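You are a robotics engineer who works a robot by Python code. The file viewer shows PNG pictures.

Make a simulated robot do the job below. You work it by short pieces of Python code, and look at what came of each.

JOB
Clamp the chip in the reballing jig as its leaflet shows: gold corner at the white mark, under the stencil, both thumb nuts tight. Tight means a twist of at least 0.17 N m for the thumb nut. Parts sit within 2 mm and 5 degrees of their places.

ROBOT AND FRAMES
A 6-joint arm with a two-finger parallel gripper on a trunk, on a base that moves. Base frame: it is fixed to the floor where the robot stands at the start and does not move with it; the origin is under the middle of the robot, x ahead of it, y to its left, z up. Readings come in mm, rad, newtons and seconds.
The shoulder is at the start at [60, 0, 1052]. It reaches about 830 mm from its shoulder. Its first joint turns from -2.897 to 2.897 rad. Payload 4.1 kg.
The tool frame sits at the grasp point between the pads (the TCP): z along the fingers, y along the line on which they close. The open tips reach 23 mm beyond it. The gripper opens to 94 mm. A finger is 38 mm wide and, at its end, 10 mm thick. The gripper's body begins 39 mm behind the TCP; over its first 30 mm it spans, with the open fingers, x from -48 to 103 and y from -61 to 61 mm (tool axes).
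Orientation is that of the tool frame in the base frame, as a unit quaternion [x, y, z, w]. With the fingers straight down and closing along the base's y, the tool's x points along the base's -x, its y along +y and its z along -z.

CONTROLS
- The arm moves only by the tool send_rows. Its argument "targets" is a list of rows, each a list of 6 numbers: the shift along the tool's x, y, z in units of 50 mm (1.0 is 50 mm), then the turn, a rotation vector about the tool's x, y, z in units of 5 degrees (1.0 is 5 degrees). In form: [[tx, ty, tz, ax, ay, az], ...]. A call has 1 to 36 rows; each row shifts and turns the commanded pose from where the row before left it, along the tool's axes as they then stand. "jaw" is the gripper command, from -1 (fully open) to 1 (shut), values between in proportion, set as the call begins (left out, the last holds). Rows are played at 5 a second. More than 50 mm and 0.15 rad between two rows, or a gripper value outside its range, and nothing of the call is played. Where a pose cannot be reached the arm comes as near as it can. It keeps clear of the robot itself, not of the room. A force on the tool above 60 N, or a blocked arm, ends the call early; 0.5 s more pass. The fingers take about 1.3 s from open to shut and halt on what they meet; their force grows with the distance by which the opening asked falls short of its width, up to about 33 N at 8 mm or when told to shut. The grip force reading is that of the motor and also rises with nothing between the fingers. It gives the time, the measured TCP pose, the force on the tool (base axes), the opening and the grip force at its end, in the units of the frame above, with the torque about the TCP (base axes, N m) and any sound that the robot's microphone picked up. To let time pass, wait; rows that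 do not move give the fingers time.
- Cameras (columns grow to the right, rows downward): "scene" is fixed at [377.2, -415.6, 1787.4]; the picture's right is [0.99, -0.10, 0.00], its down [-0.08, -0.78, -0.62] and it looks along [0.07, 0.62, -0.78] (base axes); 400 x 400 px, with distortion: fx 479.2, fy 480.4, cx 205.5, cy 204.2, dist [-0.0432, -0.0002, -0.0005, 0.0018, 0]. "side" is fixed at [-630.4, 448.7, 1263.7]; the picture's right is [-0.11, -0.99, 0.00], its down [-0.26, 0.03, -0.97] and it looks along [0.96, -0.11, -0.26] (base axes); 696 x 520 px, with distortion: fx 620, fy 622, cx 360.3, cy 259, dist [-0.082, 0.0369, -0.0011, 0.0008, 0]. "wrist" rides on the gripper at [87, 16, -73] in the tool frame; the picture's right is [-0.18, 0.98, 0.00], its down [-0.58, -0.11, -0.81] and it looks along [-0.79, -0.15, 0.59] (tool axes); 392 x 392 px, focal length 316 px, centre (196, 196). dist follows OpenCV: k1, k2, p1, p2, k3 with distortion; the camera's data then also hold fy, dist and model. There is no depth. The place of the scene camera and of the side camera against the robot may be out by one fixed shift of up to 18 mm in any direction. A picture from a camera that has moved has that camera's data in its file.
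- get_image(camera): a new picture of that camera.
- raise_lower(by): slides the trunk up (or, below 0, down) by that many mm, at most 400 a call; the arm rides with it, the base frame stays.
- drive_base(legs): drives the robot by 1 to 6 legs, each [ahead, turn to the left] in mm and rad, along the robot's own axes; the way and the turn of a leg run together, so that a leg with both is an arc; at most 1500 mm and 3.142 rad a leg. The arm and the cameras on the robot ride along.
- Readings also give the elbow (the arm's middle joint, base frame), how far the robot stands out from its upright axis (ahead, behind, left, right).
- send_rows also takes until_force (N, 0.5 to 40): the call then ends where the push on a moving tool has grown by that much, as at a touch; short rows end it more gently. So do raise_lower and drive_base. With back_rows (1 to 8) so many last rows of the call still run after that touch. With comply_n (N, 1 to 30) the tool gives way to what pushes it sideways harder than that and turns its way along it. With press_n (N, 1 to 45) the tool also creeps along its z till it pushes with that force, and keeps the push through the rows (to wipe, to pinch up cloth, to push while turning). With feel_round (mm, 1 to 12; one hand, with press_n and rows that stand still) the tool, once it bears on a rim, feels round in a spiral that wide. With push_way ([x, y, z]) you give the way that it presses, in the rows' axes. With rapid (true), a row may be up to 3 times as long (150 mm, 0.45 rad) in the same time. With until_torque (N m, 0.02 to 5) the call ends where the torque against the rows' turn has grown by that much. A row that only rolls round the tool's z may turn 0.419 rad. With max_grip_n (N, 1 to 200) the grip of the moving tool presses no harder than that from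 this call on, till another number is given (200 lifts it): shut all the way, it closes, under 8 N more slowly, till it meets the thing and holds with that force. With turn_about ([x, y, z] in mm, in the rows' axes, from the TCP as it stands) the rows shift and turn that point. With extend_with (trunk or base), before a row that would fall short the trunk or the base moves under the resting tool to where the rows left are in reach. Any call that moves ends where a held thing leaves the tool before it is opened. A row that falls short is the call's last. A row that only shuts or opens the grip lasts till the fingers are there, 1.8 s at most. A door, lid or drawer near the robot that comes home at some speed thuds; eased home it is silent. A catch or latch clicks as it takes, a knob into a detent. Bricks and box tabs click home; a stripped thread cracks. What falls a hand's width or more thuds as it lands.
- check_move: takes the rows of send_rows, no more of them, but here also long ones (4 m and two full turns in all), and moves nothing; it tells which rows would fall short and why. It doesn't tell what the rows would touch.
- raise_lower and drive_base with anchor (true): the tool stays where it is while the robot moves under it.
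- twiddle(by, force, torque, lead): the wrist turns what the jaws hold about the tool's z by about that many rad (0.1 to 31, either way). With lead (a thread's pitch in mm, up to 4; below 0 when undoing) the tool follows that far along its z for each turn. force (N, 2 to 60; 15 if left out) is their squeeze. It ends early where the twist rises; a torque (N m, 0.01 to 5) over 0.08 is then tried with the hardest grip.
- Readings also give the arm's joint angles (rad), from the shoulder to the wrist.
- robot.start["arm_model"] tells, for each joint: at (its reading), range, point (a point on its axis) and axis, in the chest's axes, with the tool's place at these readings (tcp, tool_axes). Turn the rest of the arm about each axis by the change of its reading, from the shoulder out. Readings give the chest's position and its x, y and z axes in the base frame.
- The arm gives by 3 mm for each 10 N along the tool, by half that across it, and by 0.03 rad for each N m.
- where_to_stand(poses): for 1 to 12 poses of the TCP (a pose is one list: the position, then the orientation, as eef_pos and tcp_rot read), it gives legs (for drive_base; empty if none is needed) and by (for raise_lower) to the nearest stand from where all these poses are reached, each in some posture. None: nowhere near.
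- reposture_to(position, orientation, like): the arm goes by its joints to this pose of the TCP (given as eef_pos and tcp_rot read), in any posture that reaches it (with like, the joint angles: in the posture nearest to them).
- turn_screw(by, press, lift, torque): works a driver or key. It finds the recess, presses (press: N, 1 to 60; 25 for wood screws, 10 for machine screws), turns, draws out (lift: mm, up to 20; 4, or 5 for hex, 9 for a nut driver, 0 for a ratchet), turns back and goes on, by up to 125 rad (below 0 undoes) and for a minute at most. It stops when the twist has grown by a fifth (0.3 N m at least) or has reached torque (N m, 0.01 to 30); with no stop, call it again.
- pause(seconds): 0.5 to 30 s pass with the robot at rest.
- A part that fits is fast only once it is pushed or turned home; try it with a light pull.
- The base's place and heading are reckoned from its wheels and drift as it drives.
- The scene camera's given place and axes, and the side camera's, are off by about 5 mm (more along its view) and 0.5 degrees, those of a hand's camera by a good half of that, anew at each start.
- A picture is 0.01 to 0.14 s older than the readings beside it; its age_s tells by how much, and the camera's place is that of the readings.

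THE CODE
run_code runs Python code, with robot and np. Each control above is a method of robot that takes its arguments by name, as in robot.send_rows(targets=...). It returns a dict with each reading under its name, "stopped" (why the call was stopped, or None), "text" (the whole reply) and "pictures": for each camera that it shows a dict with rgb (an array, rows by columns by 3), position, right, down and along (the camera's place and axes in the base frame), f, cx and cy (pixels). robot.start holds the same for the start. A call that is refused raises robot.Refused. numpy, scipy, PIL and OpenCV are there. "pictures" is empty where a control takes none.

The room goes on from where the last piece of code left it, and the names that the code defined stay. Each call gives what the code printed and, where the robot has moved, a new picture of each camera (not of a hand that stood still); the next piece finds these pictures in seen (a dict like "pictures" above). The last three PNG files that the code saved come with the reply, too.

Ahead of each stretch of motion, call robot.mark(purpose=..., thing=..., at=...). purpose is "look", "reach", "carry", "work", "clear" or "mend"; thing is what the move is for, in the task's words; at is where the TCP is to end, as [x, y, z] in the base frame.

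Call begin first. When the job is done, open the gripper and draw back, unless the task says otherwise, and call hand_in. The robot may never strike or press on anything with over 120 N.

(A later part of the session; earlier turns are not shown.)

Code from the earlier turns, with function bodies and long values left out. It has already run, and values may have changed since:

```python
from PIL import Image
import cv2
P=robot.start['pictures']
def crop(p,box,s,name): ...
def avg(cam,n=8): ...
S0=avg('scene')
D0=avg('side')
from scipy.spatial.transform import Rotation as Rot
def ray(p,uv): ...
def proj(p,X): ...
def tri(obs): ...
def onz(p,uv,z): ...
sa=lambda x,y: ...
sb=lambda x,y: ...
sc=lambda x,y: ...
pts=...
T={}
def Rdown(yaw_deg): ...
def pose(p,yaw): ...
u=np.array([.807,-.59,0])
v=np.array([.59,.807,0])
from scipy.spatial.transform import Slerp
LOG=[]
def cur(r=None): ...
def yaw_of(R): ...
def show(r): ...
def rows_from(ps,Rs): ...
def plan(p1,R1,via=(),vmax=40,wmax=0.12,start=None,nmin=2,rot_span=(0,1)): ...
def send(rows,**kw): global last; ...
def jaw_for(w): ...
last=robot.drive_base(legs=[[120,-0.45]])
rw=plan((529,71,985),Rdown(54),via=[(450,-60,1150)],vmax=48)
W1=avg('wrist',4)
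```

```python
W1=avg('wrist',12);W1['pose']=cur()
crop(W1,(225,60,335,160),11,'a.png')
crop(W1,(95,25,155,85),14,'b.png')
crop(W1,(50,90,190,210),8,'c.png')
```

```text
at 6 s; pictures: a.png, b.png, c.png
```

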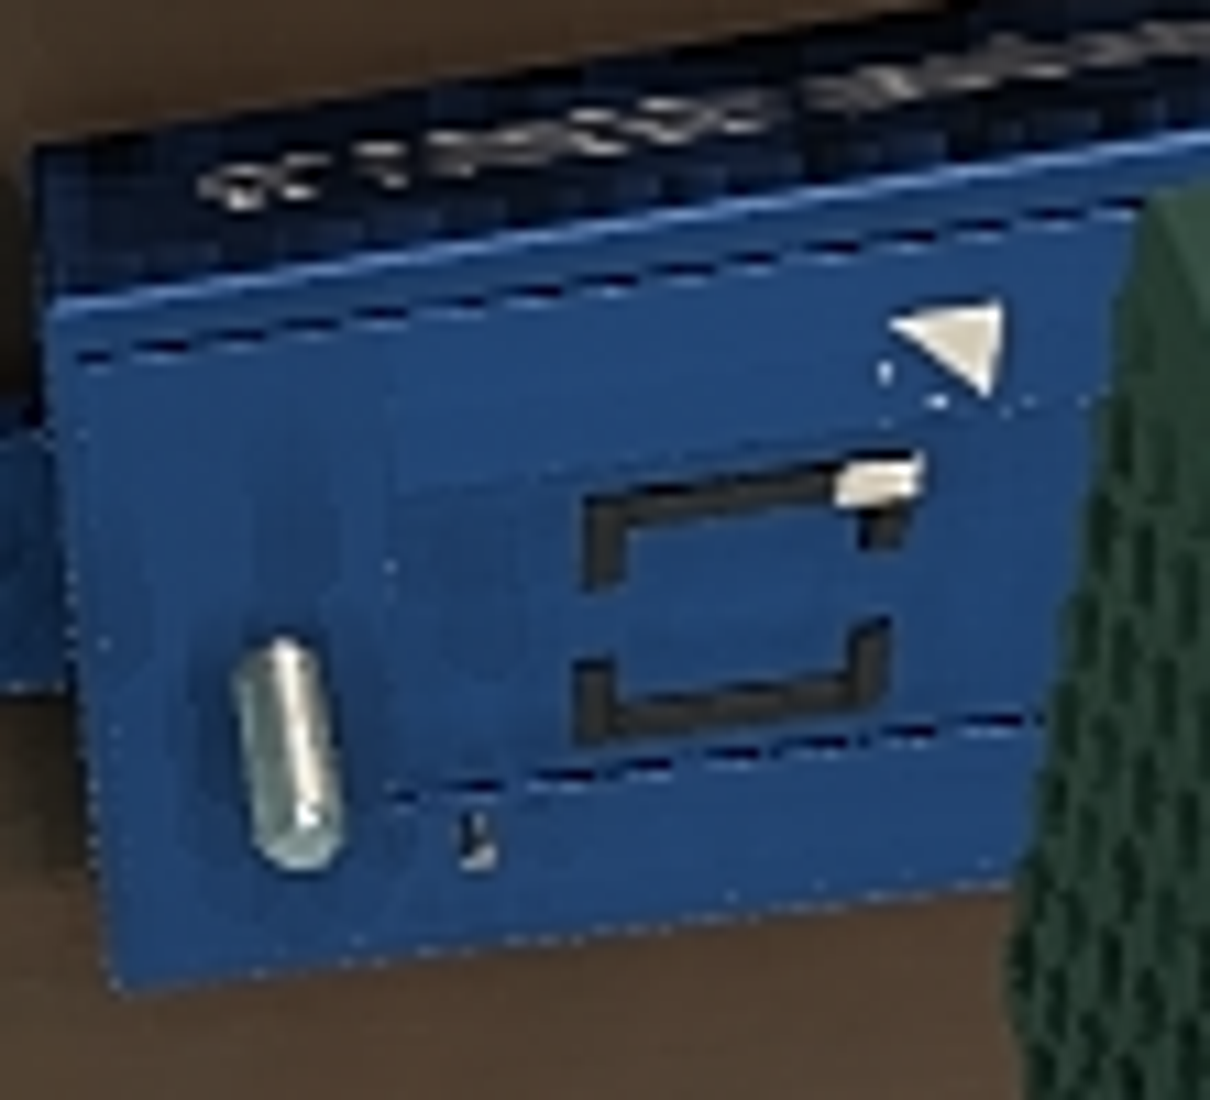

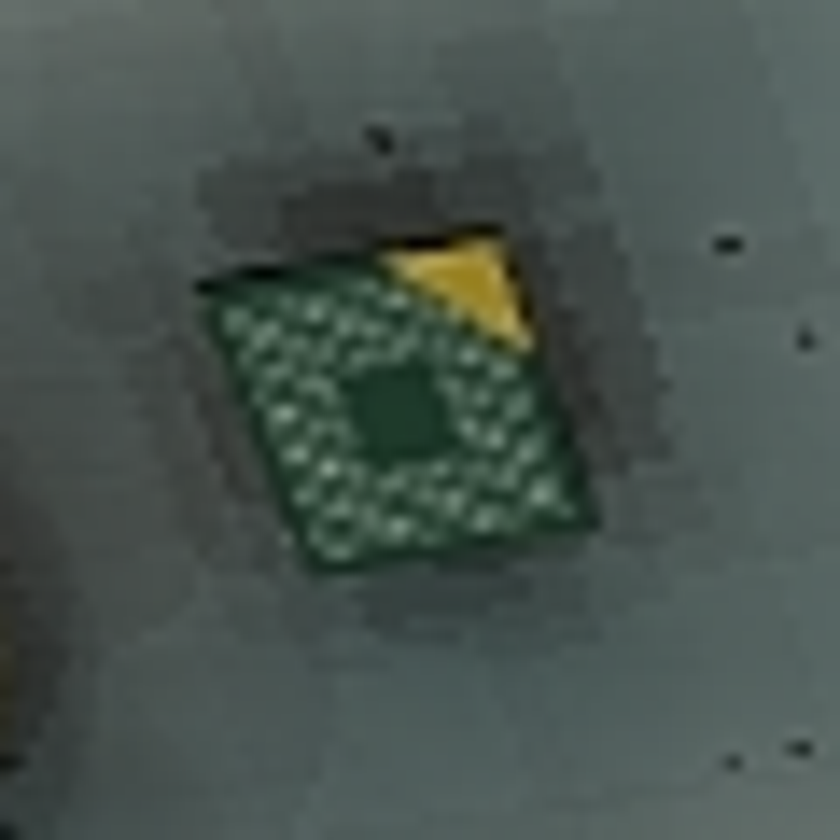

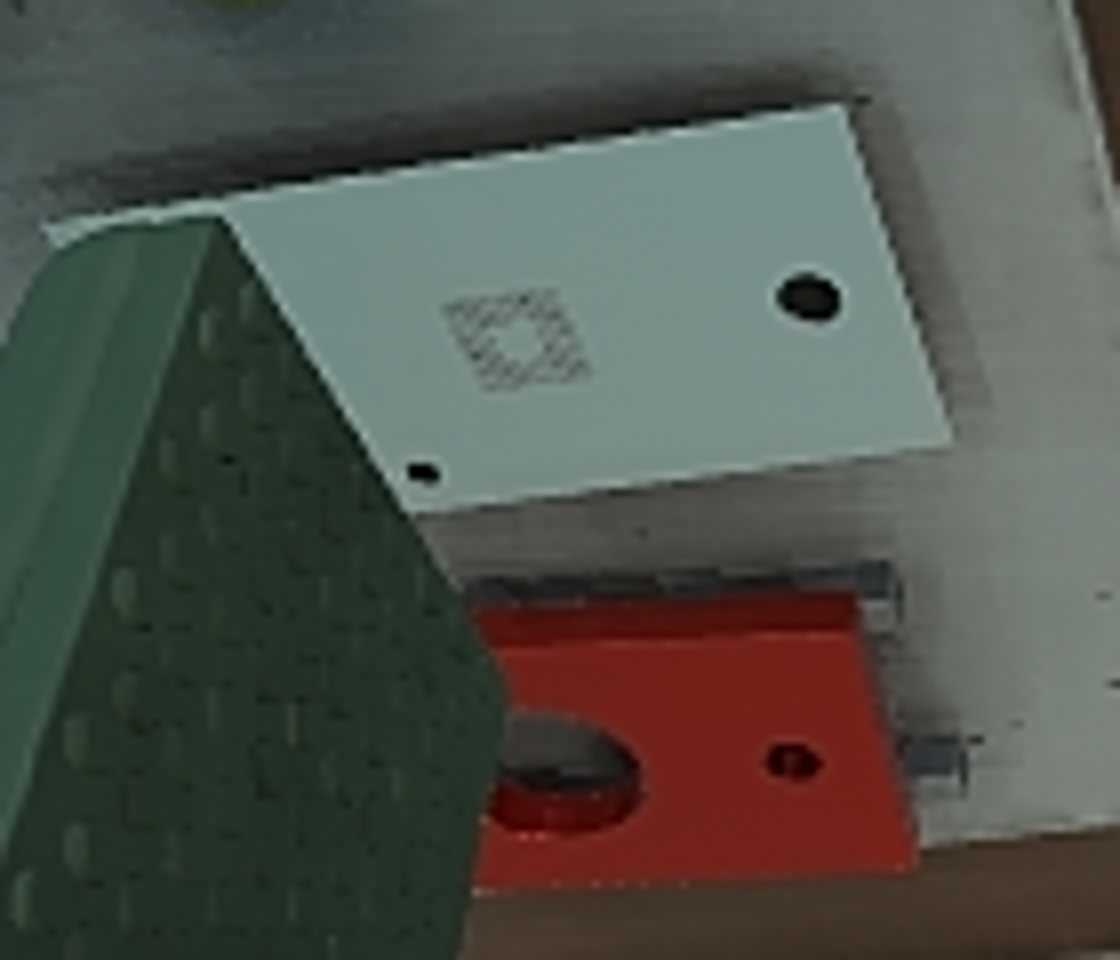

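```python
def topview(p,c,z,half=(30,30),s=14,ang=-36,name=None,grid=5):
    a=np.radians(ang);U=np.array([np.cos(a),np.sin(a),0]);V=np.array([-np.sin(a),np.cos(a),0])
    nu,nv=int(2*half[0]*s),int(2*half[1]*s)
    gu,gv=np.meshgrid((np.arange(nu)-nu/2)/s,-(np.arange(nv)-nv/2)/s)
    X=np.array([c[0],c[1],z])+gu[...,None]*U+gv[...,None]*V
    Xc=X-p['position'];d=Xc@p['along'];x=(Xc@p['right'])/d;y=(Xc@p['down'])/d
    if 'dist' in p:
        k1,k2,p1,p2,k3=p['dist'];r2=x*x+y*y;f=1+k1*r2+k2*r2*r2
        x,y=x*f+2*p1*x*y+p2*(r2+2*x*x),y*f+p1*(r2+2*y*y)+2*p2*x*y
    mx=(x*p['f']+p['cx']-.5).astype(np.float32);my=(y*p.get('fy',p['f'])+p['cy']-.5).astype(np.float32)
    im=cv2.remap(p['rgb'],mx,my,cv2.INTER_CUBIC)
    if name:
        o=np.clip(255*(im/255.)**0.75,0,255).astype(np.uint8)
        if grid:
            for g in np.arange(-100,101,grid):
                for h in np.arange(-100,101,grid):
                    cv2.circle(o,(int(nu/2+g*s),int(nv/2+h*s)),3 if g==0 and h==0 else 1,(255,0,255),-1)
        Image.fromarray(o).save(name)
    return im
wa=lambda x,y:(225+x/11,60+y/11)
wb=lambda x,y:(95+x/14,25+y/14)
wc=lambda x,y:(50+x/8,90+y/8)
w1=lambda x,y:(x/3.5,y/3.5)
wp={'chip':wb(400,410),'nut1':w1(261,262),'nut2':w1(64,293),'sten FL':wc(845,103),'sten BL':wc(952,443),'sten FR':wc(40,225),'red FL':wc(868,630),'red BL':wc(920,868),'studR top':wa(300,835),'jig FR':wa(45,310),'jig BR':wa(118,997),'mat BL':w1(726,668)}
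for k in wp:
    print(k,*tri([(W1,wp[k]),(S0,pts[k][0]),(D0,pts[k][1])]),'| w+side',*tri([(W1,wp[k]),(D0,pts[k][1])]),'| w+scene',*tri([(W1,wp[k]),(S0,pts[k][0])]),'| on T z',onz(W1,wp[k],T[k][2]))
c=onz(W1,wa(740,600),864);print(c)
topview(W1,c,864,(50,36),12,name='a.png')
c2=onz(W1,wp['chip'],858);print(c2)
topview(W1,c2,858,(15,15),24,name='b.png')
```

```text
chip [581.61  61.04 857.8 ] [6.17, 3.8, 8.85] | w+side [585.62  61.59 856.69] [7.24, 7.24] | w+scene [575.79  53.33 867.01] [0.64, 0.64] | on T z [580.23  54.65 858.3 ]
nut1 [614.33  43.55 863.95] [6.55, 3.36, 8.86] | w+side [619.31  43.73 862.15] [7.41, 7.41] | w+scene [608.77  37.04 870.72] [1.17, 1.17] | on T z [612.71  36.97 864.12]
nut2 [647.07  17.55 865.19] [6.52, 3.32, 9.02] | w+side [652.77  17.49 863.14] [7.51, 7.51] | w+scene [642.03  11.94 870.06] [1.09, 1.09] | on T z [645.82  11.14 864.82]
sten FL [598.65 100.96 857.27] [5.89, 3.48, 7.87] | w+side [603.31 101.48 855.69] [6.47, 6.47] | w+scene [592.5   92.53 866.34] [1.56, 1.56] | on T z [596.58  94.07 858.61]
sten BL [626.38 137.34 856.48] [5.34, 3.97, 6.84] | w+side [632.66 138.11 854.3 ] [5.24, 5.24] | w+scene [619.63 128.15 865.8 ] [1.85, 1.85] | on T z [625.02 130.55 858.  ]
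sten FR [666.79  51.2  857.22] [7.03, 4.61, 10.3] | w+side [675.65  51.47 854.  ] [8.07, 8.07] | w+scene [660.17  43.99 863.38] [1.0, 1.0] | on T z [665.08  44.05 857.5 ]
red FL [652.96 145.98 862.78] [5.25, 5.36, 9.23] | w+side [659.99 147.83 861.08] [6.52, 6.52] | w+scene [646.39 137.17 868.75] [0.97, 0.97] | on T z [649.93 138.7  864.56]
red BL [686.51 181.43 861.79] [5.43, 4.82, 7.84] | w+side [695.04 183.18 859.41] [5.43, 5.43] | w+scene [679.78 172.54 867.81] [1.98, 1.98] | on T z [683.66 173.42 863.69]
studR top [555.68 163.   882.05] [5.4, 3.77, 7.01] | w+side [559.72 163.67 881.12] [5.68, 5.68] | w+scene [551.85 155.1  887.47] [2.83, 2.83] | on T z [553.92 154.24 884.52]
jig FR [548.08 128.67 862.59] [4.64, 3.8, 7.35] | w+side [551.23 129.56 862.16] [5.7, 5.7] | w+scene [542.02 116.82 876.43] [1.05, 1.05] | on T z [546.83 122.48 864.17]
jig BR [586.22 180.62 861.81] [4.24, 4.68, 6.95] | w+side [590.93 182.04 860.92] [4.87, 4.87] | w+scene [580.16 169.31 871.87] [1.69, 1.69] | on T z [585.37 174.06 863.63]
mat BL [657.59 218.01 848.75] [5.74, 4.87, 7.75] | w+side [664.75 219.65 846.82] [5.66, 5.66] | w+scene [651.4  208.28 855.13] [2.79, 2.79] | on T z [654.71 208.4  851.3 ]
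[529.1 175.9 864. ]
[580.4   54.71 858.  ]
at 6 s; pictures: a.png, b.png
```

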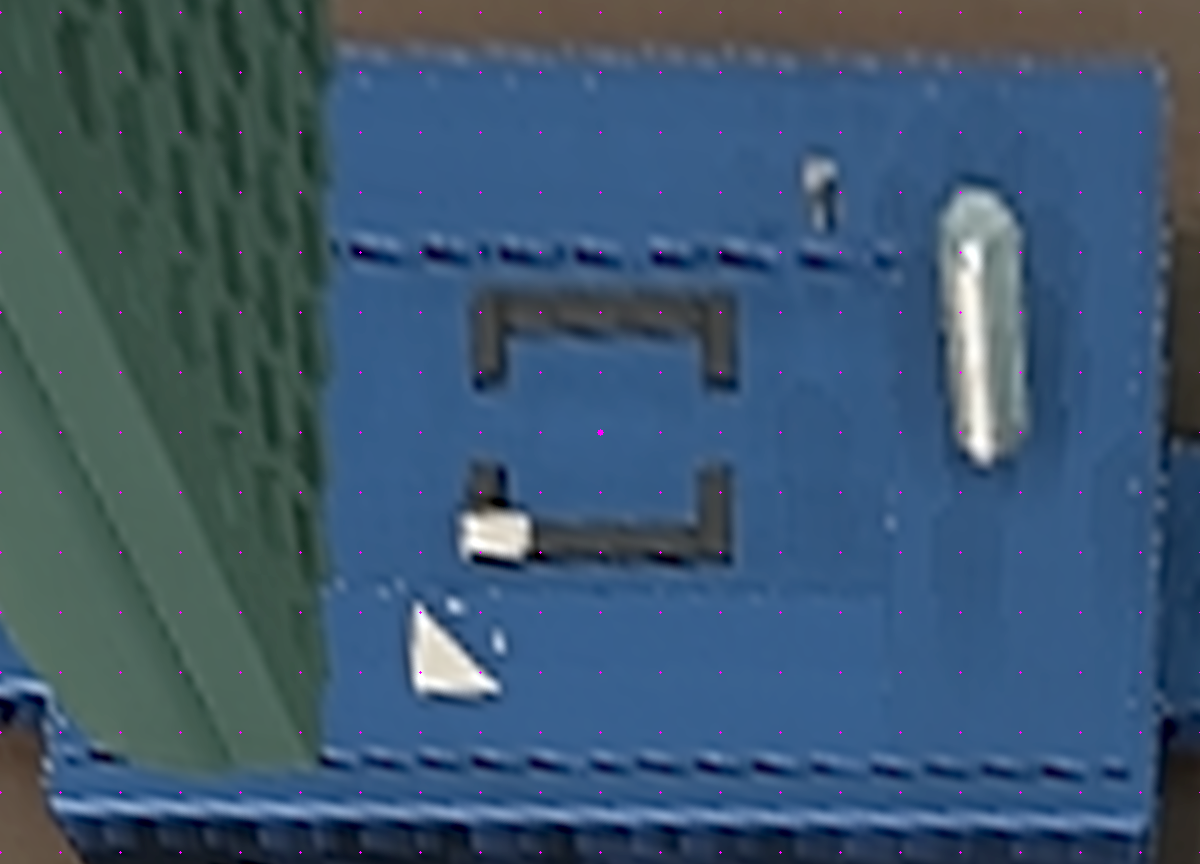

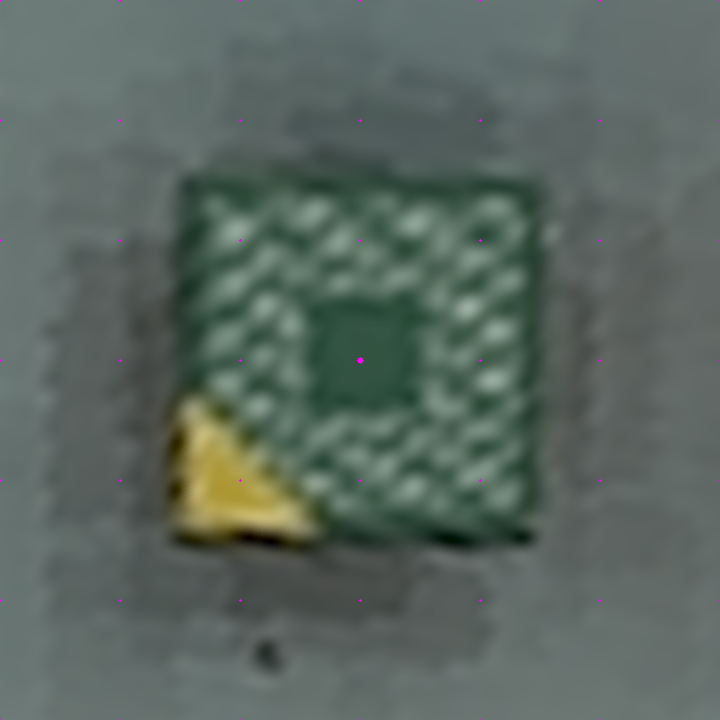

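```python
def uvdir(a):
    a=np.radians(a);return np.array([np.cos(a),np.sin(a),0]),np.array([-np.sin(a),np.cos(a),0])
u,v=uvdir(-37)
tgt=np.array([580.4,54.7,922])-6*v
robot.mark(purpose='reach',thing='chip',at=tgt.tolist())
rw=plan(tgt,Rdown(53),via=[tgt+[0,0,45]],vmax=20)
print(tgt,len(rw))
r=send(rw,jaw=jaw_for(23))
W2=avg('wrist',12);W2['pose']=cur(robot.get_image(camera='wrist')) if 'eef_pos' in robot.get_image(camera='wrist') else cur()
print(robot.get_image(camera='wrist')['text'])
print({a:b for a,b in W2.items() if a!='rgb'})
crop(W2,(0,0,392,260),3.5,'a.png')
```

```text
[576.79  49.91 922.  ] 6
t 7.3 pos [575.7  50.7 920.3] yaw 52.87 zax [-0.0018, 0.0081, -1.0] F [-0.6, 0.1, 1.3] T [0.0, -0.01, 0.01] w 22.9 gf 0.1 stopped None
taken
{'position': array([510.3, -10.5, 992.8]), 'right': array([-0.67,  0.74,  0.  ]), 'down': array([0.44, 0.4 , 0.81]), 'along': array([ 0.6 ,  0.54, -0.59]), 'f': 315.5, 'cx': 196.0, 'cy': 196.0, 'age_s': 0.076, 'sd': np.float64(3.0414140103950817), 'pose': (array([575.7,  50.7, 920.3]), array([[-0.6 , -0.8 , -0.  ],
       [-0.8 ,  0.6 ,  0.01],
       [-0.01,  0.01, -1.  ]]))}
at 7 s; pictures: scene, wrist, side, a.png
```

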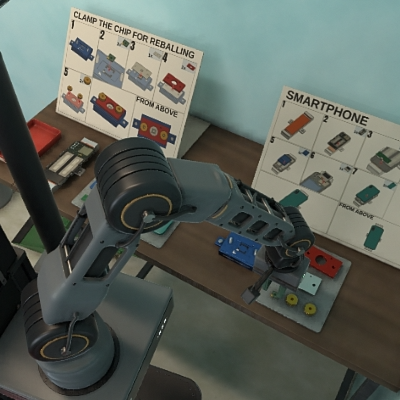

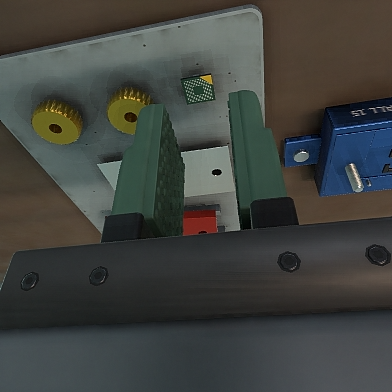

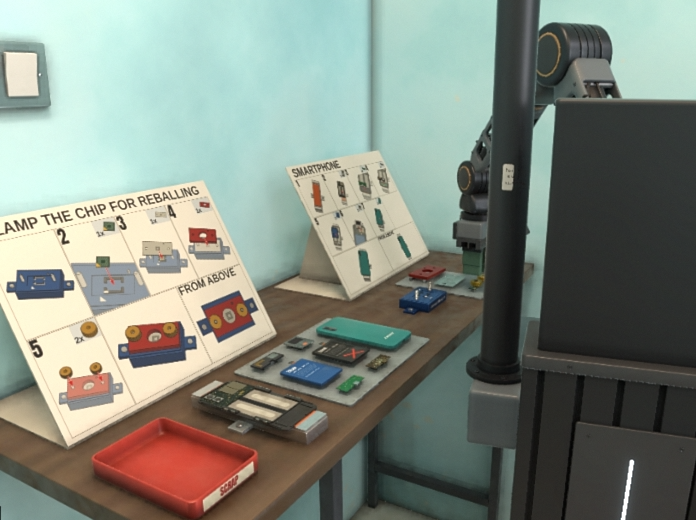

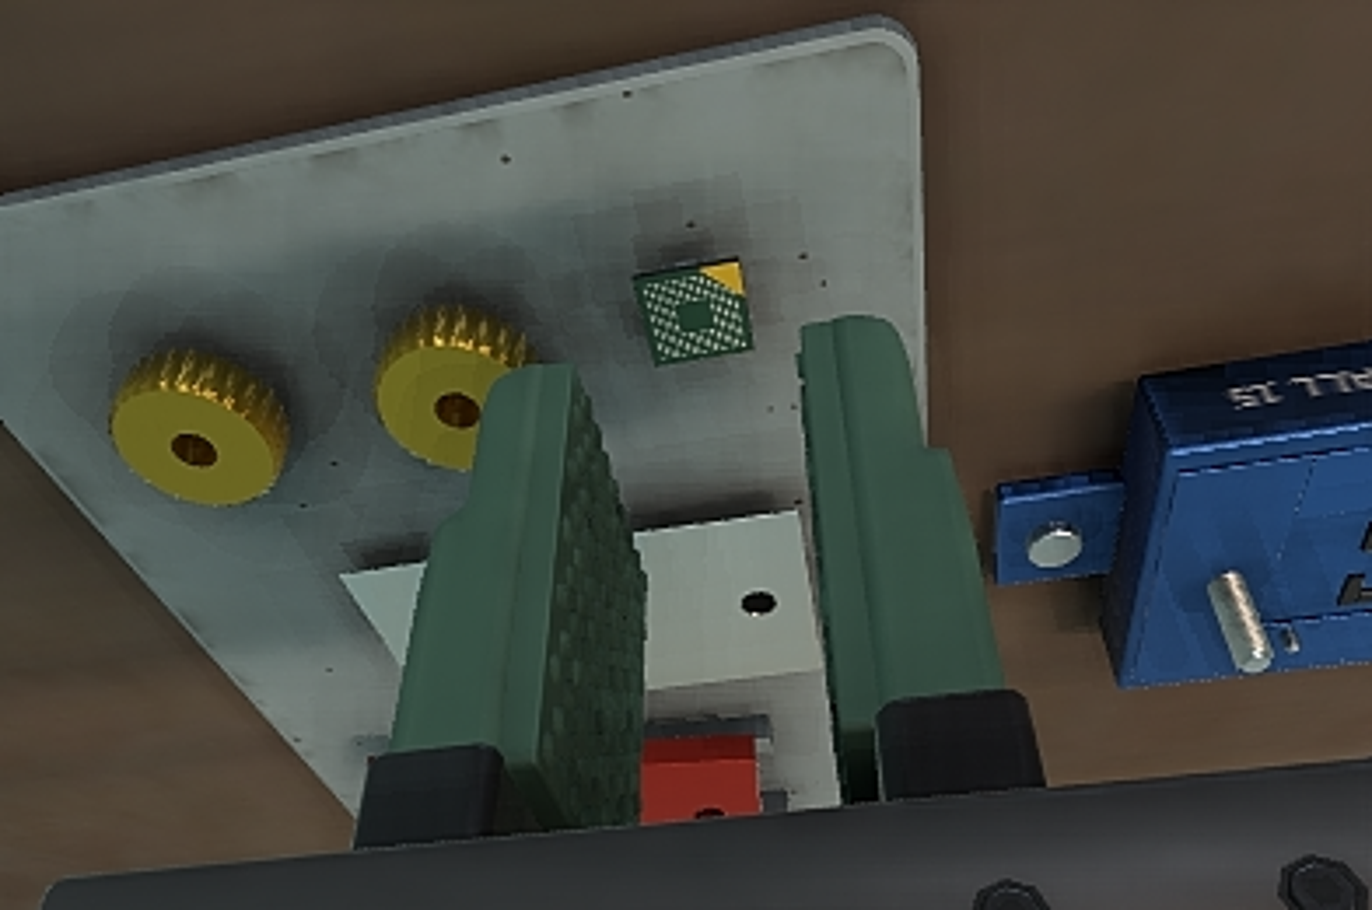

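```python
def bright(a,g=0.7): return np.clip(255*(a/255.)**g,0,255).astype(np.uint8)
def tiles(items,name,s=10,cols=2):
    ims=[]
    for p,box in items:
        im=Image.fromarray(bright(p['rgb'])).crop(box);ims.append(im.resize((im.width*s,im.height*s),Image.BICUBIC))
    w=max(i.width for i in ims);h=max(i.height for i in ims)
    o=Image.new('RGB',(w*min(cols,len(ims)),h*((len(ims)+cols-1)//cols)))
    for k,i in enumerate(ims): o.paste(i,((k%cols)*w,(k//cols)*h))
    o.save(name)
tiles([(W2,(130,60,270,190))],'a.png',9)
W0=P['wrist']
tiles([(W0,(50,105,125,195)),(W0,(305,65,380,155))],'b.png',9)
def cam_in_tool(p,pose_):
    t,R=pose_
    return R.T@(p['position']-t),R.T@np.stack([p['right'],p['down'],p['along']],1)
for p,q in [(W0,cur(robot.start)),(W1,W1['pose']),(W2,W2['pose'])]:
    a,b=cam_in_tool(p,q);print(a,np.round(b.T,4).tolist())
```

```text
[ 84.88  15.63 -74.17] [[-0.1809, 0.9835, -0.0003], [-0.5835, -0.1076, -0.8049], [-0.7916, -0.1453, 0.5934]]
[ 86.67  16.26 -71.91] [[-0.1873, 0.9823, -0.0009], [-0.582, -0.1117, -0.8055], [-0.7913, -0.1503, 0.5927]]
[ 87.88  15.66 -72.87] [[-0.1836, 0.983, 0.0043], [-0.5835, -0.1054, -0.8053], [-0.7911, -0.1502, 0.5929]]
at 7 s; pictures: a.png, b.png
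```

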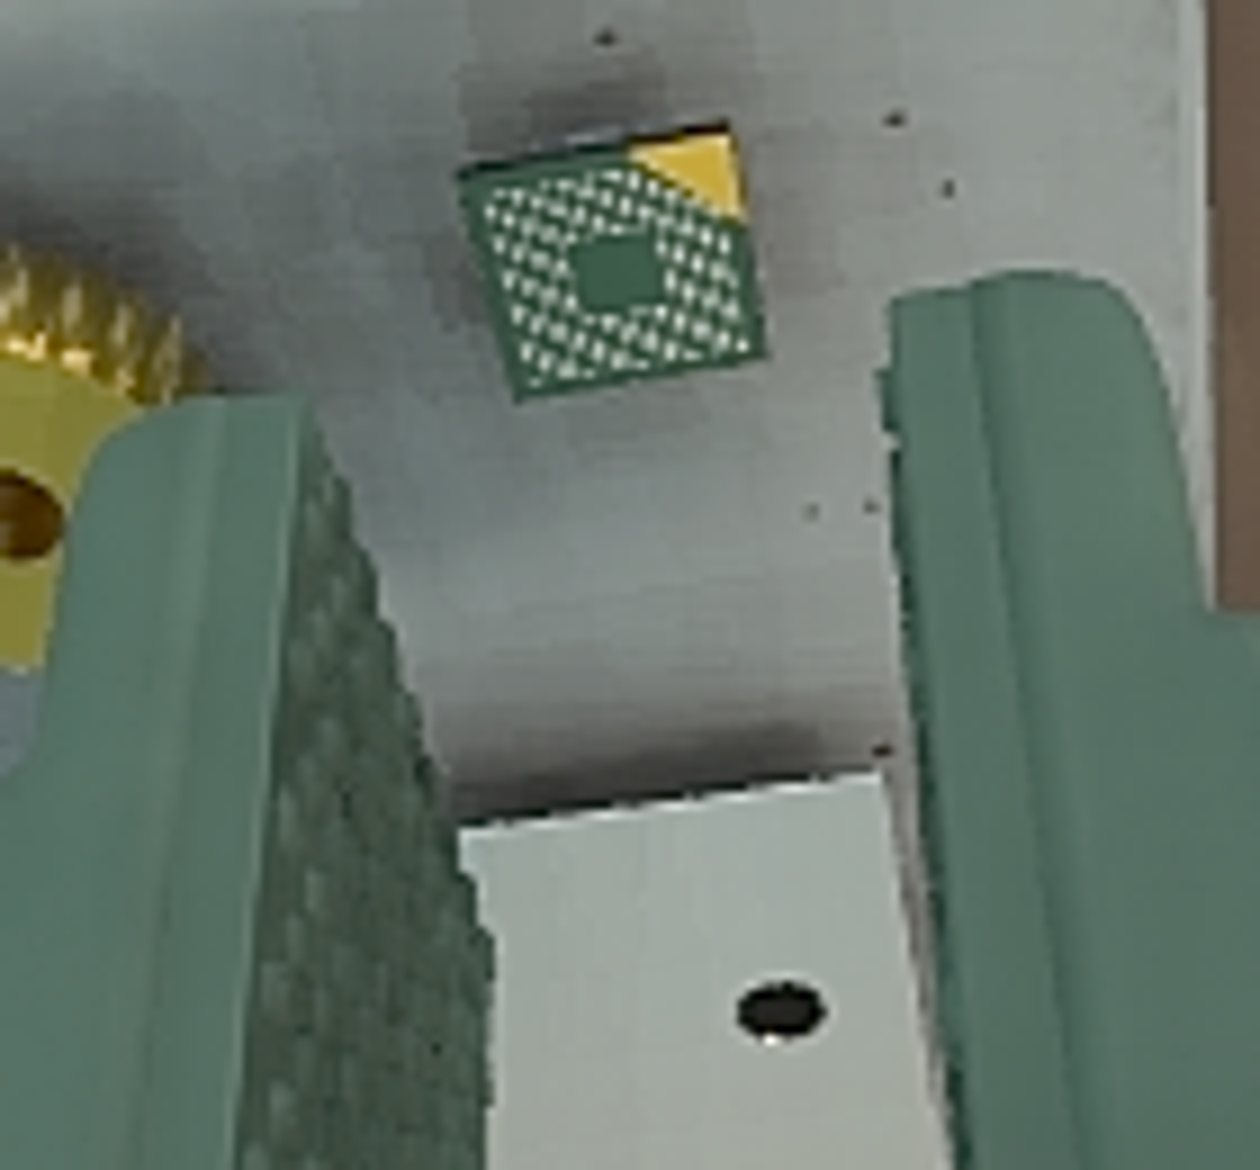

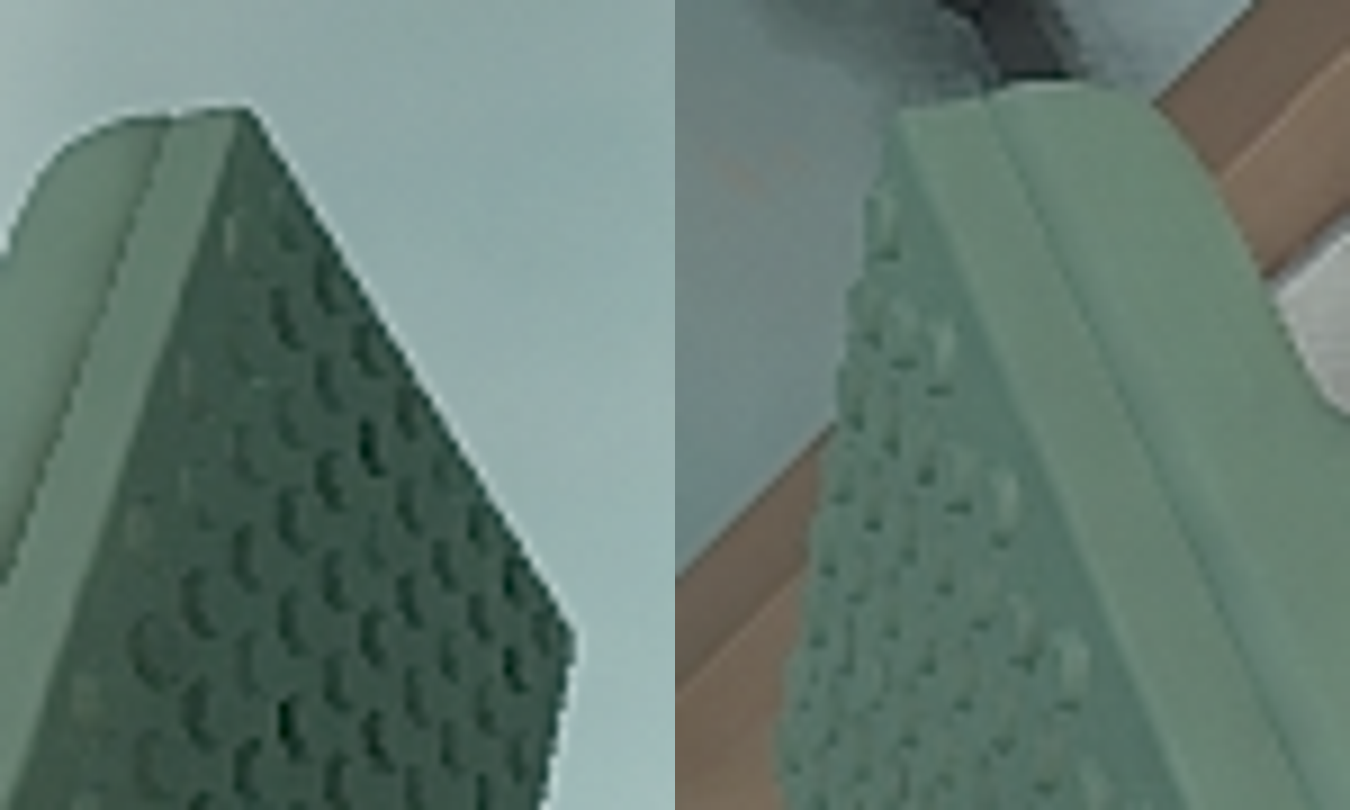

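```python
from scipy.optimize import least_squares
AM=robot.start['arm_model']
def fk(q):
    p=np.array(AM['tcp'],float);R=np.array(AM['tool_axes'],float).T
    for i in range(6,-1,-1):
        ax=np.array(AM['axis'][i],float)
        if np.linalg.norm(ax)<.5: continue
        Q=Rot.from_rotvec(ax/np.linalg.norm(ax)*(q[i]-AM['at'][i])).as_matrix();o=np.array(AM['point'][i])
        p=o+Q@(p-o);R=Q@R
    return p,R
for r in [robot.start]+LOG:
    p,R=fk(r['joint angles']);C=np.array(r['chest axes']).T
    print(r['chest position'],r['robot x, y, heading'],C[:2,0],'fk',r['chest position']+C@p,'eef',r['eef_pos'],np.round((C@R)[:,2],4).tolist(),round(yaw_of(C@R),2))
Rc0=np.mean([cam_in_tool(p,q)[1] for p,q in [(W0,cur(robot.start)),(W1,W1['pose']),(W2,W2['pose'])]],0)
Rc0=Rot.from_matrix(Rc0).as_matrix();tc0=np.array([87,16,-73.])
FO=315.5
def pj_tool(X,tc,Rc):
    c=(np.atleast_2d(X)-tc)@Rc;return 196+FO*c[:,:2]/c[:,2:]
fobs=[(1,-1,93.9,(77.4,117.0)),(-1,-1,93.9,(114.1,175.6)),(1,1,93.9,(330.0,77.2)),(1,-1,22.9,(163.9,104.1)),(1,1,22.9,(229.2,93.2))]
def fres(x):
    tc=tc0+x[:3];Rc=Rot.from_rotvec(x[3:6]).as_matrix()@Rc0;a,zt,dy=x[6:9]
    e=[(pj_tool([sx*a,sy*(w/2+dy),zt],tc,Rc)[0]-uv)/.3 for sx,sy,w,uv in fobs]
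    return np.r_[np.ravel(e),x[:3]/3,x[3:6]/.006,(a-18.5)/.7,(zt-22.7)/.3,(dy-.3)/.5]
s=least_squares(fres,np.r_[np.zeros(6),18,23,0]);print(np.round(s.x,4).tolist(),s.fun)
tc=tc0+s.x[:3];Rc=Rot.from_rotvec(s.x[3:6]).as_matrix()@Rc0
```

```text
[-0.4, 0.4, 1051.9] [-0.8, -0.7, 0.001] [1. 0.] fk [ 350.53 -231.14 1186.45] eef [351.1, -231.7, 1186.1] [-0.0004, 0.0003, -1.0] -0.01
[115.9, -25.8, 1052.4] [118.6, -27.1, -0.443] [ 0.9  -0.43] fk [527.8   72.36 987.  ] eef [528.3, 72.8, 988.6] [-0.0042, -0.004, -1.0] 53.89
[116.0, -25.7, 1052.4] [118.6, -27.1, -0.443] [ 0.9  -0.43] fk [575.24  49.63 919.8 ] eef [575.7, 50.7, 920.3] [-0.0006, 0.0046, -1.0] 52.8
[3.7552, -1.9029, -3.4381, 0.0025, -0.0025, 0.0033, 18.3859, 22.7344, 0.9671] [ 0.49  0.85 -0.55  0.32  0.23  0.34  0.01 -1.69 -0.32  0.26  1.25 -0.63 -1.15  0.41 -0.42  0.56 -0.16  0.11  1.33]
at 7 s; pictures: none, as the robot has not moved
```

```python
def fuse(p,r):
    t1,R1=cur(r)
    R2=np.stack([p['right'],p['down'],p['along']],1)@Rc0.T;R2=Rot.from_matrix(R2).as_matrix()
    t3,R3=fk(r['joint angles']);C=np.array(r['chest axes']).T;t3=r['chest position']+C@t3;R3=Rot.from_matrix(C@R3).as_matrix()
    R=Rot.from_matrix([R1,R2,R3]).mean().as_matrix()
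    t2=p['position']-R@tc0
    return (t1+t2+t3)/3,R,(t1,t2,t3)
def mkcam(rgb,t,R,tc_=None,Rc_=None):
    tc_=tc if tc_ is None else tc_;Rc_=Rc if Rc_ is None else Rc_
    M=R@Rc_
    return dict(rgb=rgb,position=t+R@tc_,right=M[:,0],down=M[:,1],along=M[:,2],f=FO,cx=196.,cy=196.)
def blob(p,uv,rad=2.5,dark=True):
    g=p['rgb'].astype(float).mean(2);c=np.array(uv,float)
    Y,X=np.mgrid[:g.shape[0],:g.shape[1]]+.5
    for it in range(4):
        d=np.hypot(X-c[0],Y-c[1]);ring=(d>rad)&(d<rad+1.5);bg=np.median(g[ring]);w=np.clip((bg-g) if dark else (g-bg),0,None)*(d<=rad)
        w=np.clip(w-0.15*w.max(),0,None)
        c=np.array([(w*X).sum(),(w*Y).sum()])/w.sum()
    return c
V={}
V[1]=dict(p=W1,r=LOG[0]);V[2]=dict(p=W2,r=LOG[1])
for k in V:
    V[k]['t'],V[k]['R'],x=fuse(V[k]['p'],V[k]['r']);print(k,V[k]['t'],*x)
w2=lambda x,y:(130+x/9,60+y/9)
OBS={}
def add(name,k,uv): OBS.setdefault(name,{})[k]=np.array(uv,float)
for n,a,b in [('m1',w1(283,67),w1(505,160)),('m2',wb(380,138),w2(605,38)),('m3',wb(728,244),w2(895,119)),('m4',wb(806,340),w2(949,189)),('m5',w1(548,227),None),('m6',wc(862,100),w2(882,750)),('m7',w1(334,295),None),('m8',w1(183,317),w1(333,463)),('m9',w1(161,354),w1(303,505))]:
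    if b is None: continue
    add(n,1,blob(W1,a,2));add(n,2,blob(W2,b,2))
add('stenHL',1,blob(W1,wc(809,297),5.5));add('stenHL',2,blob(W2,w2(781,1010),6.5))
add('nut2',1,blob(W1,w1(64,293),6.5));add('nut2',2,blob(W2,w1(194,450),8))
add('nut1',1,blob(W1,w1(261,262),6.5));add('nut1',2,w1(458,410))
add('stenFL',1,wc(845,103));add('stenFL',2,w2(880,772))
add('stenFR',1,wc(40,225));add('stenFR',2,w1(339,574))
add('chipFL',1,wb(502,238));add('chipFL',2,w2(732,131))
add('chipFR',1,wb(197,295));add('chipFR',2,w2(458,180))
add('chipBR',1,wb(312,579));add('chipBR',2,w2(518,404))
add('chipBL',1,wb(601,527));add('chipBL',2,w2(770,356))
add('screwR',1,w1(757,402));add('screwR',2,w1(1055,547))
add('studRtop',1,wa(300,835));add('studRtop',2,w1(1255,659))
def bundle(keys=None,verbose=True,sig_t=.55,sig_r=.0018):
    global tc,Rc,PT
    keys=keys or sorted(V);names=[n for n in OBS if sum(k in keys for k in OBS[n])>=2]
    cams={k:mkcam(None,V[k]['t'],V[k]['R']) for k in keys}
    X0=np.array([tri([(cams[k],uv) for k,uv in OBS[n].items() if k in keys])[0] for n in names])
    nk=len(keys)
    def unpack(x):
        tc_=tc0+x[:3];Rc_=Rot.from_rotvec(x[3:6]).as_matrix()@Rc0
        ps={k:(V[k]['t']+x[9+6*i:12+6*i],Rot.from_rotvec(x[12+6*i:15+6*i]).as_matrix()@V[k]['R']) for i,k in enumerate(keys)}
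        return tc_,Rc_,ps,x[9+6*nk:].reshape(-1,3)
    def res(x,det=False):
        tc_,Rc_,ps,X=unpack(x);e=[fres(x[:9])];D={}
        for i,k in enumerate(keys): e+= [x[9+6*i:12+6*i]/sig_t,x[12+6*i:15+6*i]/sig_r]
        for j,n in enumerate(names):
            for k,uv in OBS[n].items():
                if k in ps:
                    d=pj_tool(ps[k][1].T@(X[j]-ps[k][0]),tc_,Rc_)[0]-uv;e.append(d/.3);D[n,k]=d
        for grp in LEVEL:
            z=np.array([X[names.index(n)][2] for n in grp if n in names])
            if len(z)>1: e.append((z-z.mean())/.1)
        return D if det else np.concatenate(e)
    s=least_squares(res,np.r_[tc-tc0,Rot.from_matrix(Rc@Rc0.T).as_rotvec(),18.4,22.7,.8,np.zeros(6*nk),X0.ravel()],loss='soft_l1',f_scale=2,x_scale='jac')
    tc,Rc,ps,X=unpack(s.x);PT=dict(zip(names,X));D=res(s.x,True)
    cov=np.linalg.inv(s.jac.T@s.jac);sd=np.sqrt(np.diag(cov))
    for i,k in enumerate(keys):
        V[k]['ft'],V[k]['fR']=ps[k];V[k]['cam']=mkcam(V[k]['p']['rgb'],*ps[k])
        print('view',k,ps[k][0],'d',s.x[9+6*i:12+6*i],'yaw %.2f'%yaw_of(ps[k][1]),np.round(ps[k][1][:,2],4).tolist())
    print('tc',tc,'rot',np.round(s.x[3:6],4).tolist(),s.x[6:9])
    if verbose:
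        for j,n in enumerate(names): print(n,X[j],'sd',sd[9+6*nk+3*j:12+6*nk+3*j],{k:np.round(D[n,k],1).tolist() for k in OBS[n] if k in keys})
LEVEL=[['m%d'%i for i in range(1,30)],['chipFL','chipFR','chipBL','chipBR'],['stenHL','stenHR','stenFL','stenFR','stenBL','stenBR','stenHP'],['nut1','nut2']]
bundle()
```

```text
1 [528.14  72.76 987.69] [528.3  72.8 988.6] [528.33  73.13 987.48] [527.8   72.36 987.  ]
2 [575.5   49.99 920.07] [575.7  50.7 920.3] [575.54  49.63 920.12] [575.24  49.63 919.8 ]
view 1 [527.87  73.22 987.36] d [-0.27  0.45 -0.34] yaw 53.95 [-0.0044, -0.0027, -1.0]
view 2 [575.77  49.53 920.41] d [ 0.27 -0.45  0.34] yaw 52.81 [-0.0001, 0.0059, -1.0]
tc [ 90.92  13.8  -76.43] rot [0.0007, -0.0036, 0.0021] [18.41 22.73  0.97]
m1 [582.93  19.56 854.18] sd [1.17 0.64 2.  ] {1: [0.0, 0.0], 2: [-0.0, -0.0]}
m2 [573.49  44.15 854.17] sd [1.07 0.79 1.99] {1: [-0.2, 0.0], 2: [0.1, 0.0]}
m3 [566.32  59.27 854.18] sd [1.01 0.91 1.99] {1: [-0.0, 0.2], 2: [0.0, -0.1]}
m4 [567.4   64.79 854.18] sd [1.02 0.96 1.99] {1: [0.1, -0.1], 2: [-0.1, 0.1]}
m6 [600.27  94.38 854.18] sd [1.37 1.27 1.99] {1: [0.0, -0.0], 2: [-0.0, 0.0]}
m8 [647.19  28.38 854.18] sd [1.86 0.75 2.  ] {1: [0.0, 0.0], 2: [-0.0, -0.0]}
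m9 [660.09  29.14 854.17] sd [2.01 0.77 2.  ] {1: [0.0, -0.1], 2: [-0.0, 0.1]}
stenHL [619.47 103.27 860.54] sd [1.57 1.34 1.97] {1: [0.1, 0.1], 2: [-0.1, -0.1]}
nut2 [646.56   7.14 867.03] sd [2.05 0.65 2.07] {1: [0.0, -0.0], 2: [-0.0, 0.0]}
nut1 [612.85  33.04 867.03] sd [1.63 0.76 2.07] {1: [0.1, -0.1], 2: [-0.1, 0.0]}
stenFL [597.52  90.76 860.53] sd [1.33 1.2  1.97] {1: [-0.2, 0.2], 2: [0.1, -0.1]}
stenFR [665.25  40.11 860.53] sd [2.07 0.81 1.97] {1: [-0.0, -0.1], 2: [0.0, 0.1]}
chipFL [569.57  49.48 861.69] sd [1.04 0.82 1.93] {1: [-0.1, 0.0], 2: [0.1, -0.0]}
chipFR [581.55  40.58 861.69] sd [1.16 0.76 1.93] {1: [0.0, -0.1], 2: [-0.0, 0.0]}
chipBR [590.41  52.44 861.7 ] sd [1.25 0.86 1.93] {1: [0.1, 0.2], 2: [-0.1, -0.2]}
chipBL [578.34  61.09 861.69] sd [1.13 0.93 1.93] {1: [-0.1, -0.0], 2: [0.1, 0.0]}
screwR [574.74 135.47 857.24] sd [1.15 1.67 2.06] {1: [0.1, -0.1], 2: [-0.0, 0.1]}
studRtop [553.96 151.23 886.87] sd [0.93 1.74 1.72] {1: [0.1, -0.1], 2: [-0.1, 0.1]}
at 7 s; pictures: none, as the robot has not moved
```

```python
def view(k,n=10):
    p=avg('wrist',n);V[k]=dict(p=p,r=last)
    V[k]['t'],V[k]['R'],x=fuse(p,last);V[k]['cam']=mkcam(p['rgb'],V[k]['t'],V[k]['R'])
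    print('view',k,'fused',V[k]['t'],'yaw %.2f'%yaw_of(V[k]['R']),np.round(V[k]['R'][:,2],4).tolist(),'|',*x)
    return p
def here(k): return (V[k].get('ft',V[k]['t']),V[k].get('fR',V[k]['R']))
u,v=uvdir(-36.5)
tgt=np.array([580.3,51.2,886.5])-6*v
robot.mark(purpose='reach',thing='chip',at=tgt.tolist())
rw=plan(tgt,Rdown(53.5),start=here(2),vmax=12);print(tgt,len(rw))
r=send(rw+[[0]*6])
W3=view(3)
tiles([(W3,(130,60,270,190))],'a.png',9)
```

```text
[576.73  46.38 886.5 ] 4
t 8.9 pos [577.7  45.2 887.1] yaw 53.85 zax [0.0, -0.0045, -1.0] F [-1.2, -0.7, 0.0] T [-0.04, -0.03, 0.0] w 22.9 gf 0.1 stopped None
view 3 fused [577.69  45.22 887.22] yaw 53.85 [0.0004, -0.0033, -1.0] | [577.7  45.2 887.1] [577.68  45.47 887.13] [577.7   44.99 887.43]
at 9 s; pictures: scene, wrist, side, a.png
```

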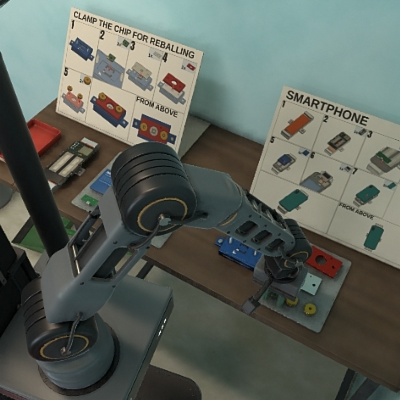

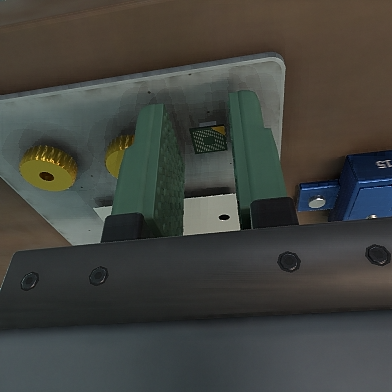

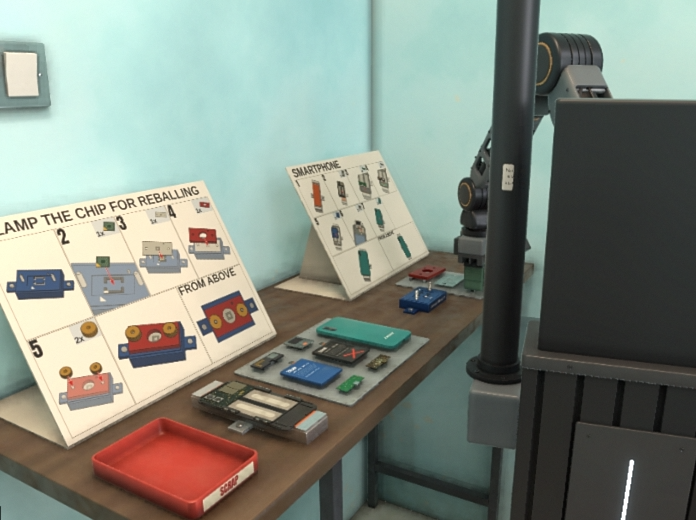

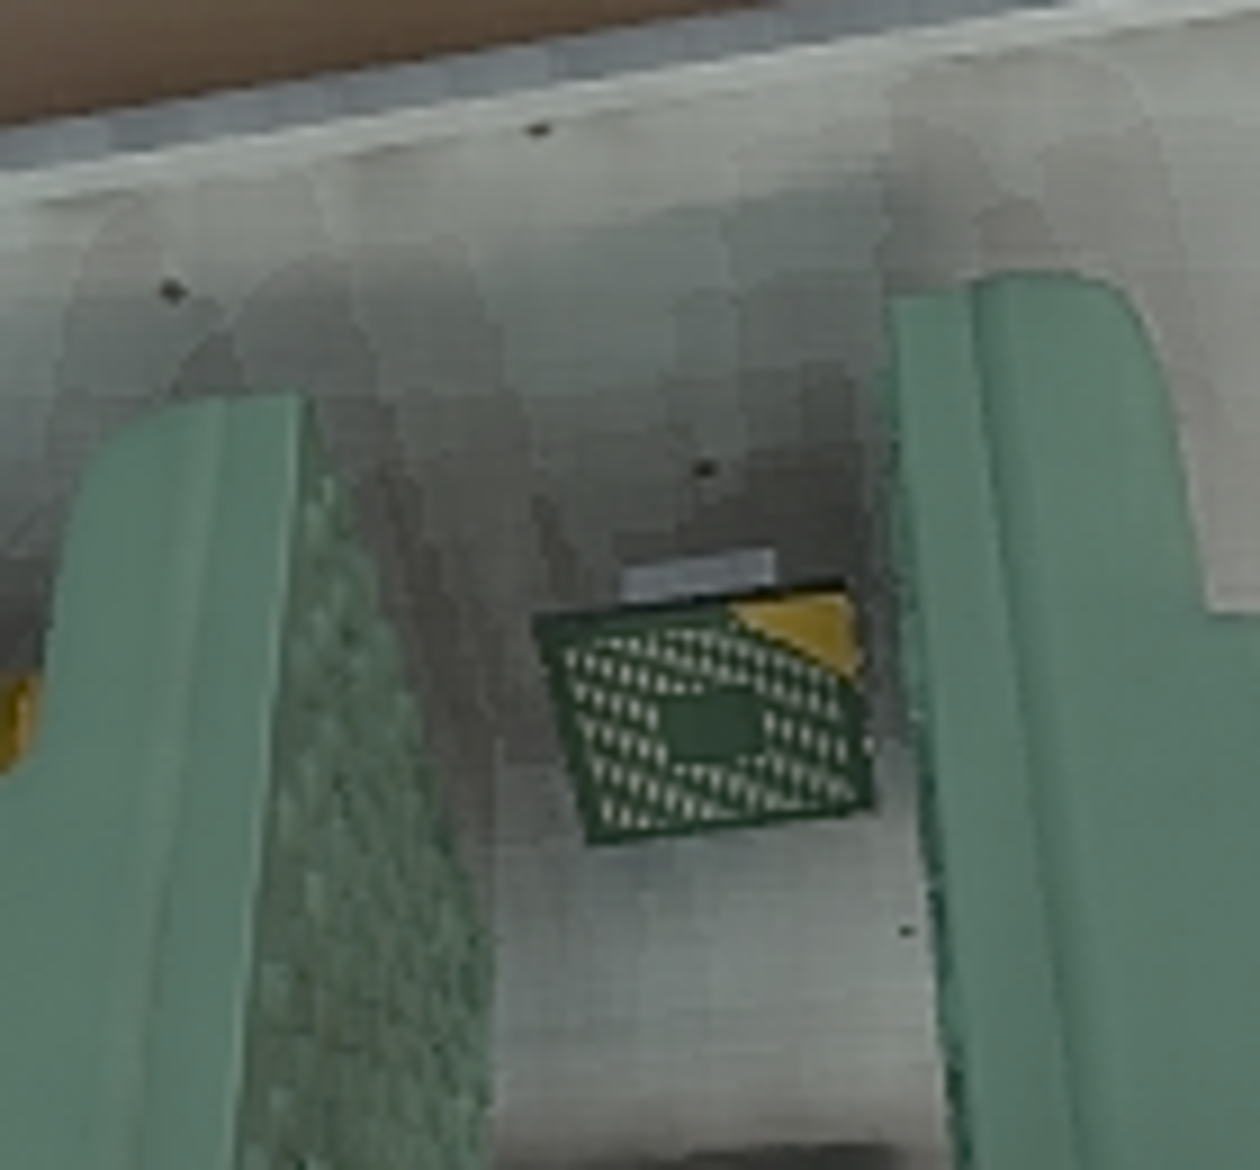

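```python
add('m1',3,blob(W3,w2(172,291),2.2));add('m2',3,blob(W3,w2(704,468),2.2));add('m10',3,blob(W3,w2(538,130),2.2));add('m10',2,blob(W2,w1(627,93),2));add('m10',1,blob(W1,(104,0.8),2))
del OBS['m10'][1]
add('m11',3,blob(W3,w2(906,931),2));add('m11',2,blob(W2,w2(812,511),2))
add('chipFL',3,w2(848,593));add('chipFR',3,w2(532,629));add('chipBR',3,w2(589,847));add('chipBL',3,w2(877,811))
add('stenHL',3,blob(W3,(224,216.5),6.5));add('nut2',3,blob(W3,(46.5,176),8.5))
tiles([(W3,(280,150,392,240)),(W3,(10,135,122,225))],'a.png',6)
add('screwR',3,(317,203.3))
bundle()
def intool(k,X): t,R=here(k);return (np.atleast_2d(X)-t)@R
C=np.array([PT[n] for n in ['chipFL','chipFR','chipBR','chipBL']]);print(intool(3,C),np.linalg.norm(C-np.roll(C,1,0),axis=1))
```

```text
view 1 [528.   73.3 987.4] d [-0.15  0.53 -0.29] yaw 53.94 [-0.0042, -0.0024, -1.0]
view 2 [575.97  49.54 920.43] d [ 0.48 -0.44  0.35] yaw 52.81 [-0.0001, 0.0063, -1.0]
view 3 [577.39  45.15 887.17] d [-0.3  -0.07 -0.05] yaw 53.86 [0.0005, -0.0041, -1.0]
tc [ 90.94  13.87 -76.4 ] rot [0.0011, -0.0038, 0.0022] [18.42 22.73  0.97]
m1 [583.33  19.68 853.84] sd [0.83 0.51 1.32] {1: [0.0, 0.0], 2: [0.0, -0.0], 3: [-0.0, 0.0]}
m2 [573.86  44.29 853.82] sd [0.77 0.63 1.32] {1: [-0.1, -0.0], 2: [0.1, -0.1], 3: [0.0, 0.1]}
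m3 [566.7   59.47 853.84] sd [0.73 0.72 1.32] {1: [0.0, 0.2], 2: [-0.0, -0.1]}
m4 [567.78  65.   853.84] sd [0.74 0.76 1.32] {1: [0.1, -0.1], 2: [-0.1, 0.0]}
m6 [600.74  94.67 853.84] sd [0.99 0.99 1.32] {1: [0.1, -0.0], 2: [-0.1, 0.0]}
m8 [647.78  28.5  853.83] sd [1.33 0.6  1.32] {1: [0.0, 0.0], 2: [-0.0, -0.0]}
m9 [660.71  29.26 853.83] sd [1.44 0.62 1.32] {1: [0.1, -0.1], 2: [-0.0, 0.1]}
stenHL [619.68 103.36 860.62] sd [1.11 1.03 1.31] {1: [0.1, 0.1], 2: [0.0, -0.0], 3: [-0.1, -0.1]}
nut2 [646.92   7.21 866.91] sd [1.44 0.5  1.34] {1: [0.1, -0.0], 2: [0.1, 0.0], 3: [-0.1, -0.0]}
nut1 [613.18  33.13 866.91] sd [1.12 0.6  1.35] {1: [0.0, -0.1], 2: [-0.0, 0.1]}
stenFL [597.74  90.8  860.6 ] sd [0.94 0.92 1.31] {1: [-0.2, 0.1], 2: [0.2, -0.1]}
stenFR [665.47  40.14 860.6 ] sd [1.47 0.64 1.31] {1: [-0.0, -0.1], 2: [0.0, 0.1]}
chipFL [569.98  49.67 861.42] sd [0.73 0.65 1.25] {1: [-0.1, 0.1], 2: [0.0, 0.1], 3: [0.0, -0.2]}
chipFR [581.93  40.65 861.39] sd [0.81 0.6  1.25] {1: [-0.1, -0.2], 2: [-0.2, -0.1], 3: [0.2, 0.2]}
chipBR [590.82  52.58 861.42] sd [0.88 0.67 1.25] {1: [0.1, 0.1], 2: [-0.2, -0.2], 3: [0.1, 0.0]}
chipBL [578.76  61.31 861.41] sd [0.79 0.73 1.24] {1: [-0.1, 0.1], 2: [0.1, 0.1], 3: [0.0, -0.2]}
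screwR [575.09 135.63 857.19] sd [0.82 1.24 1.35] {1: [-0.0, -0.1], 2: [-0.1, 0.2], 3: [0.1, -0.1]}
studRtop [554.25 151.45 886.77] sd [0.72 1.37 1.24] {1: [0.1, -0.1], 2: [-0.1, 0.1]}
m10 [565.97  26.26 853.83] sd [0.71 0.53 1.32] {3: [-0.1, 0.0], 2: [0.1, -0.0]}
m11 [589.2   75.91 853.83] sd [0.89 0.88 1.32] {3: [-0.1, 0.1], 2: [0.1, -0.1]}
[[  0.64   8.71  25.73]
 [  0.88  -6.25  25.8 ]
 [-14.    -6.4   25.73]
 [-13.94   8.49  25.69]] [14.58 14.97 14.88 14.89]
at 9 s; pictures: a.png
```

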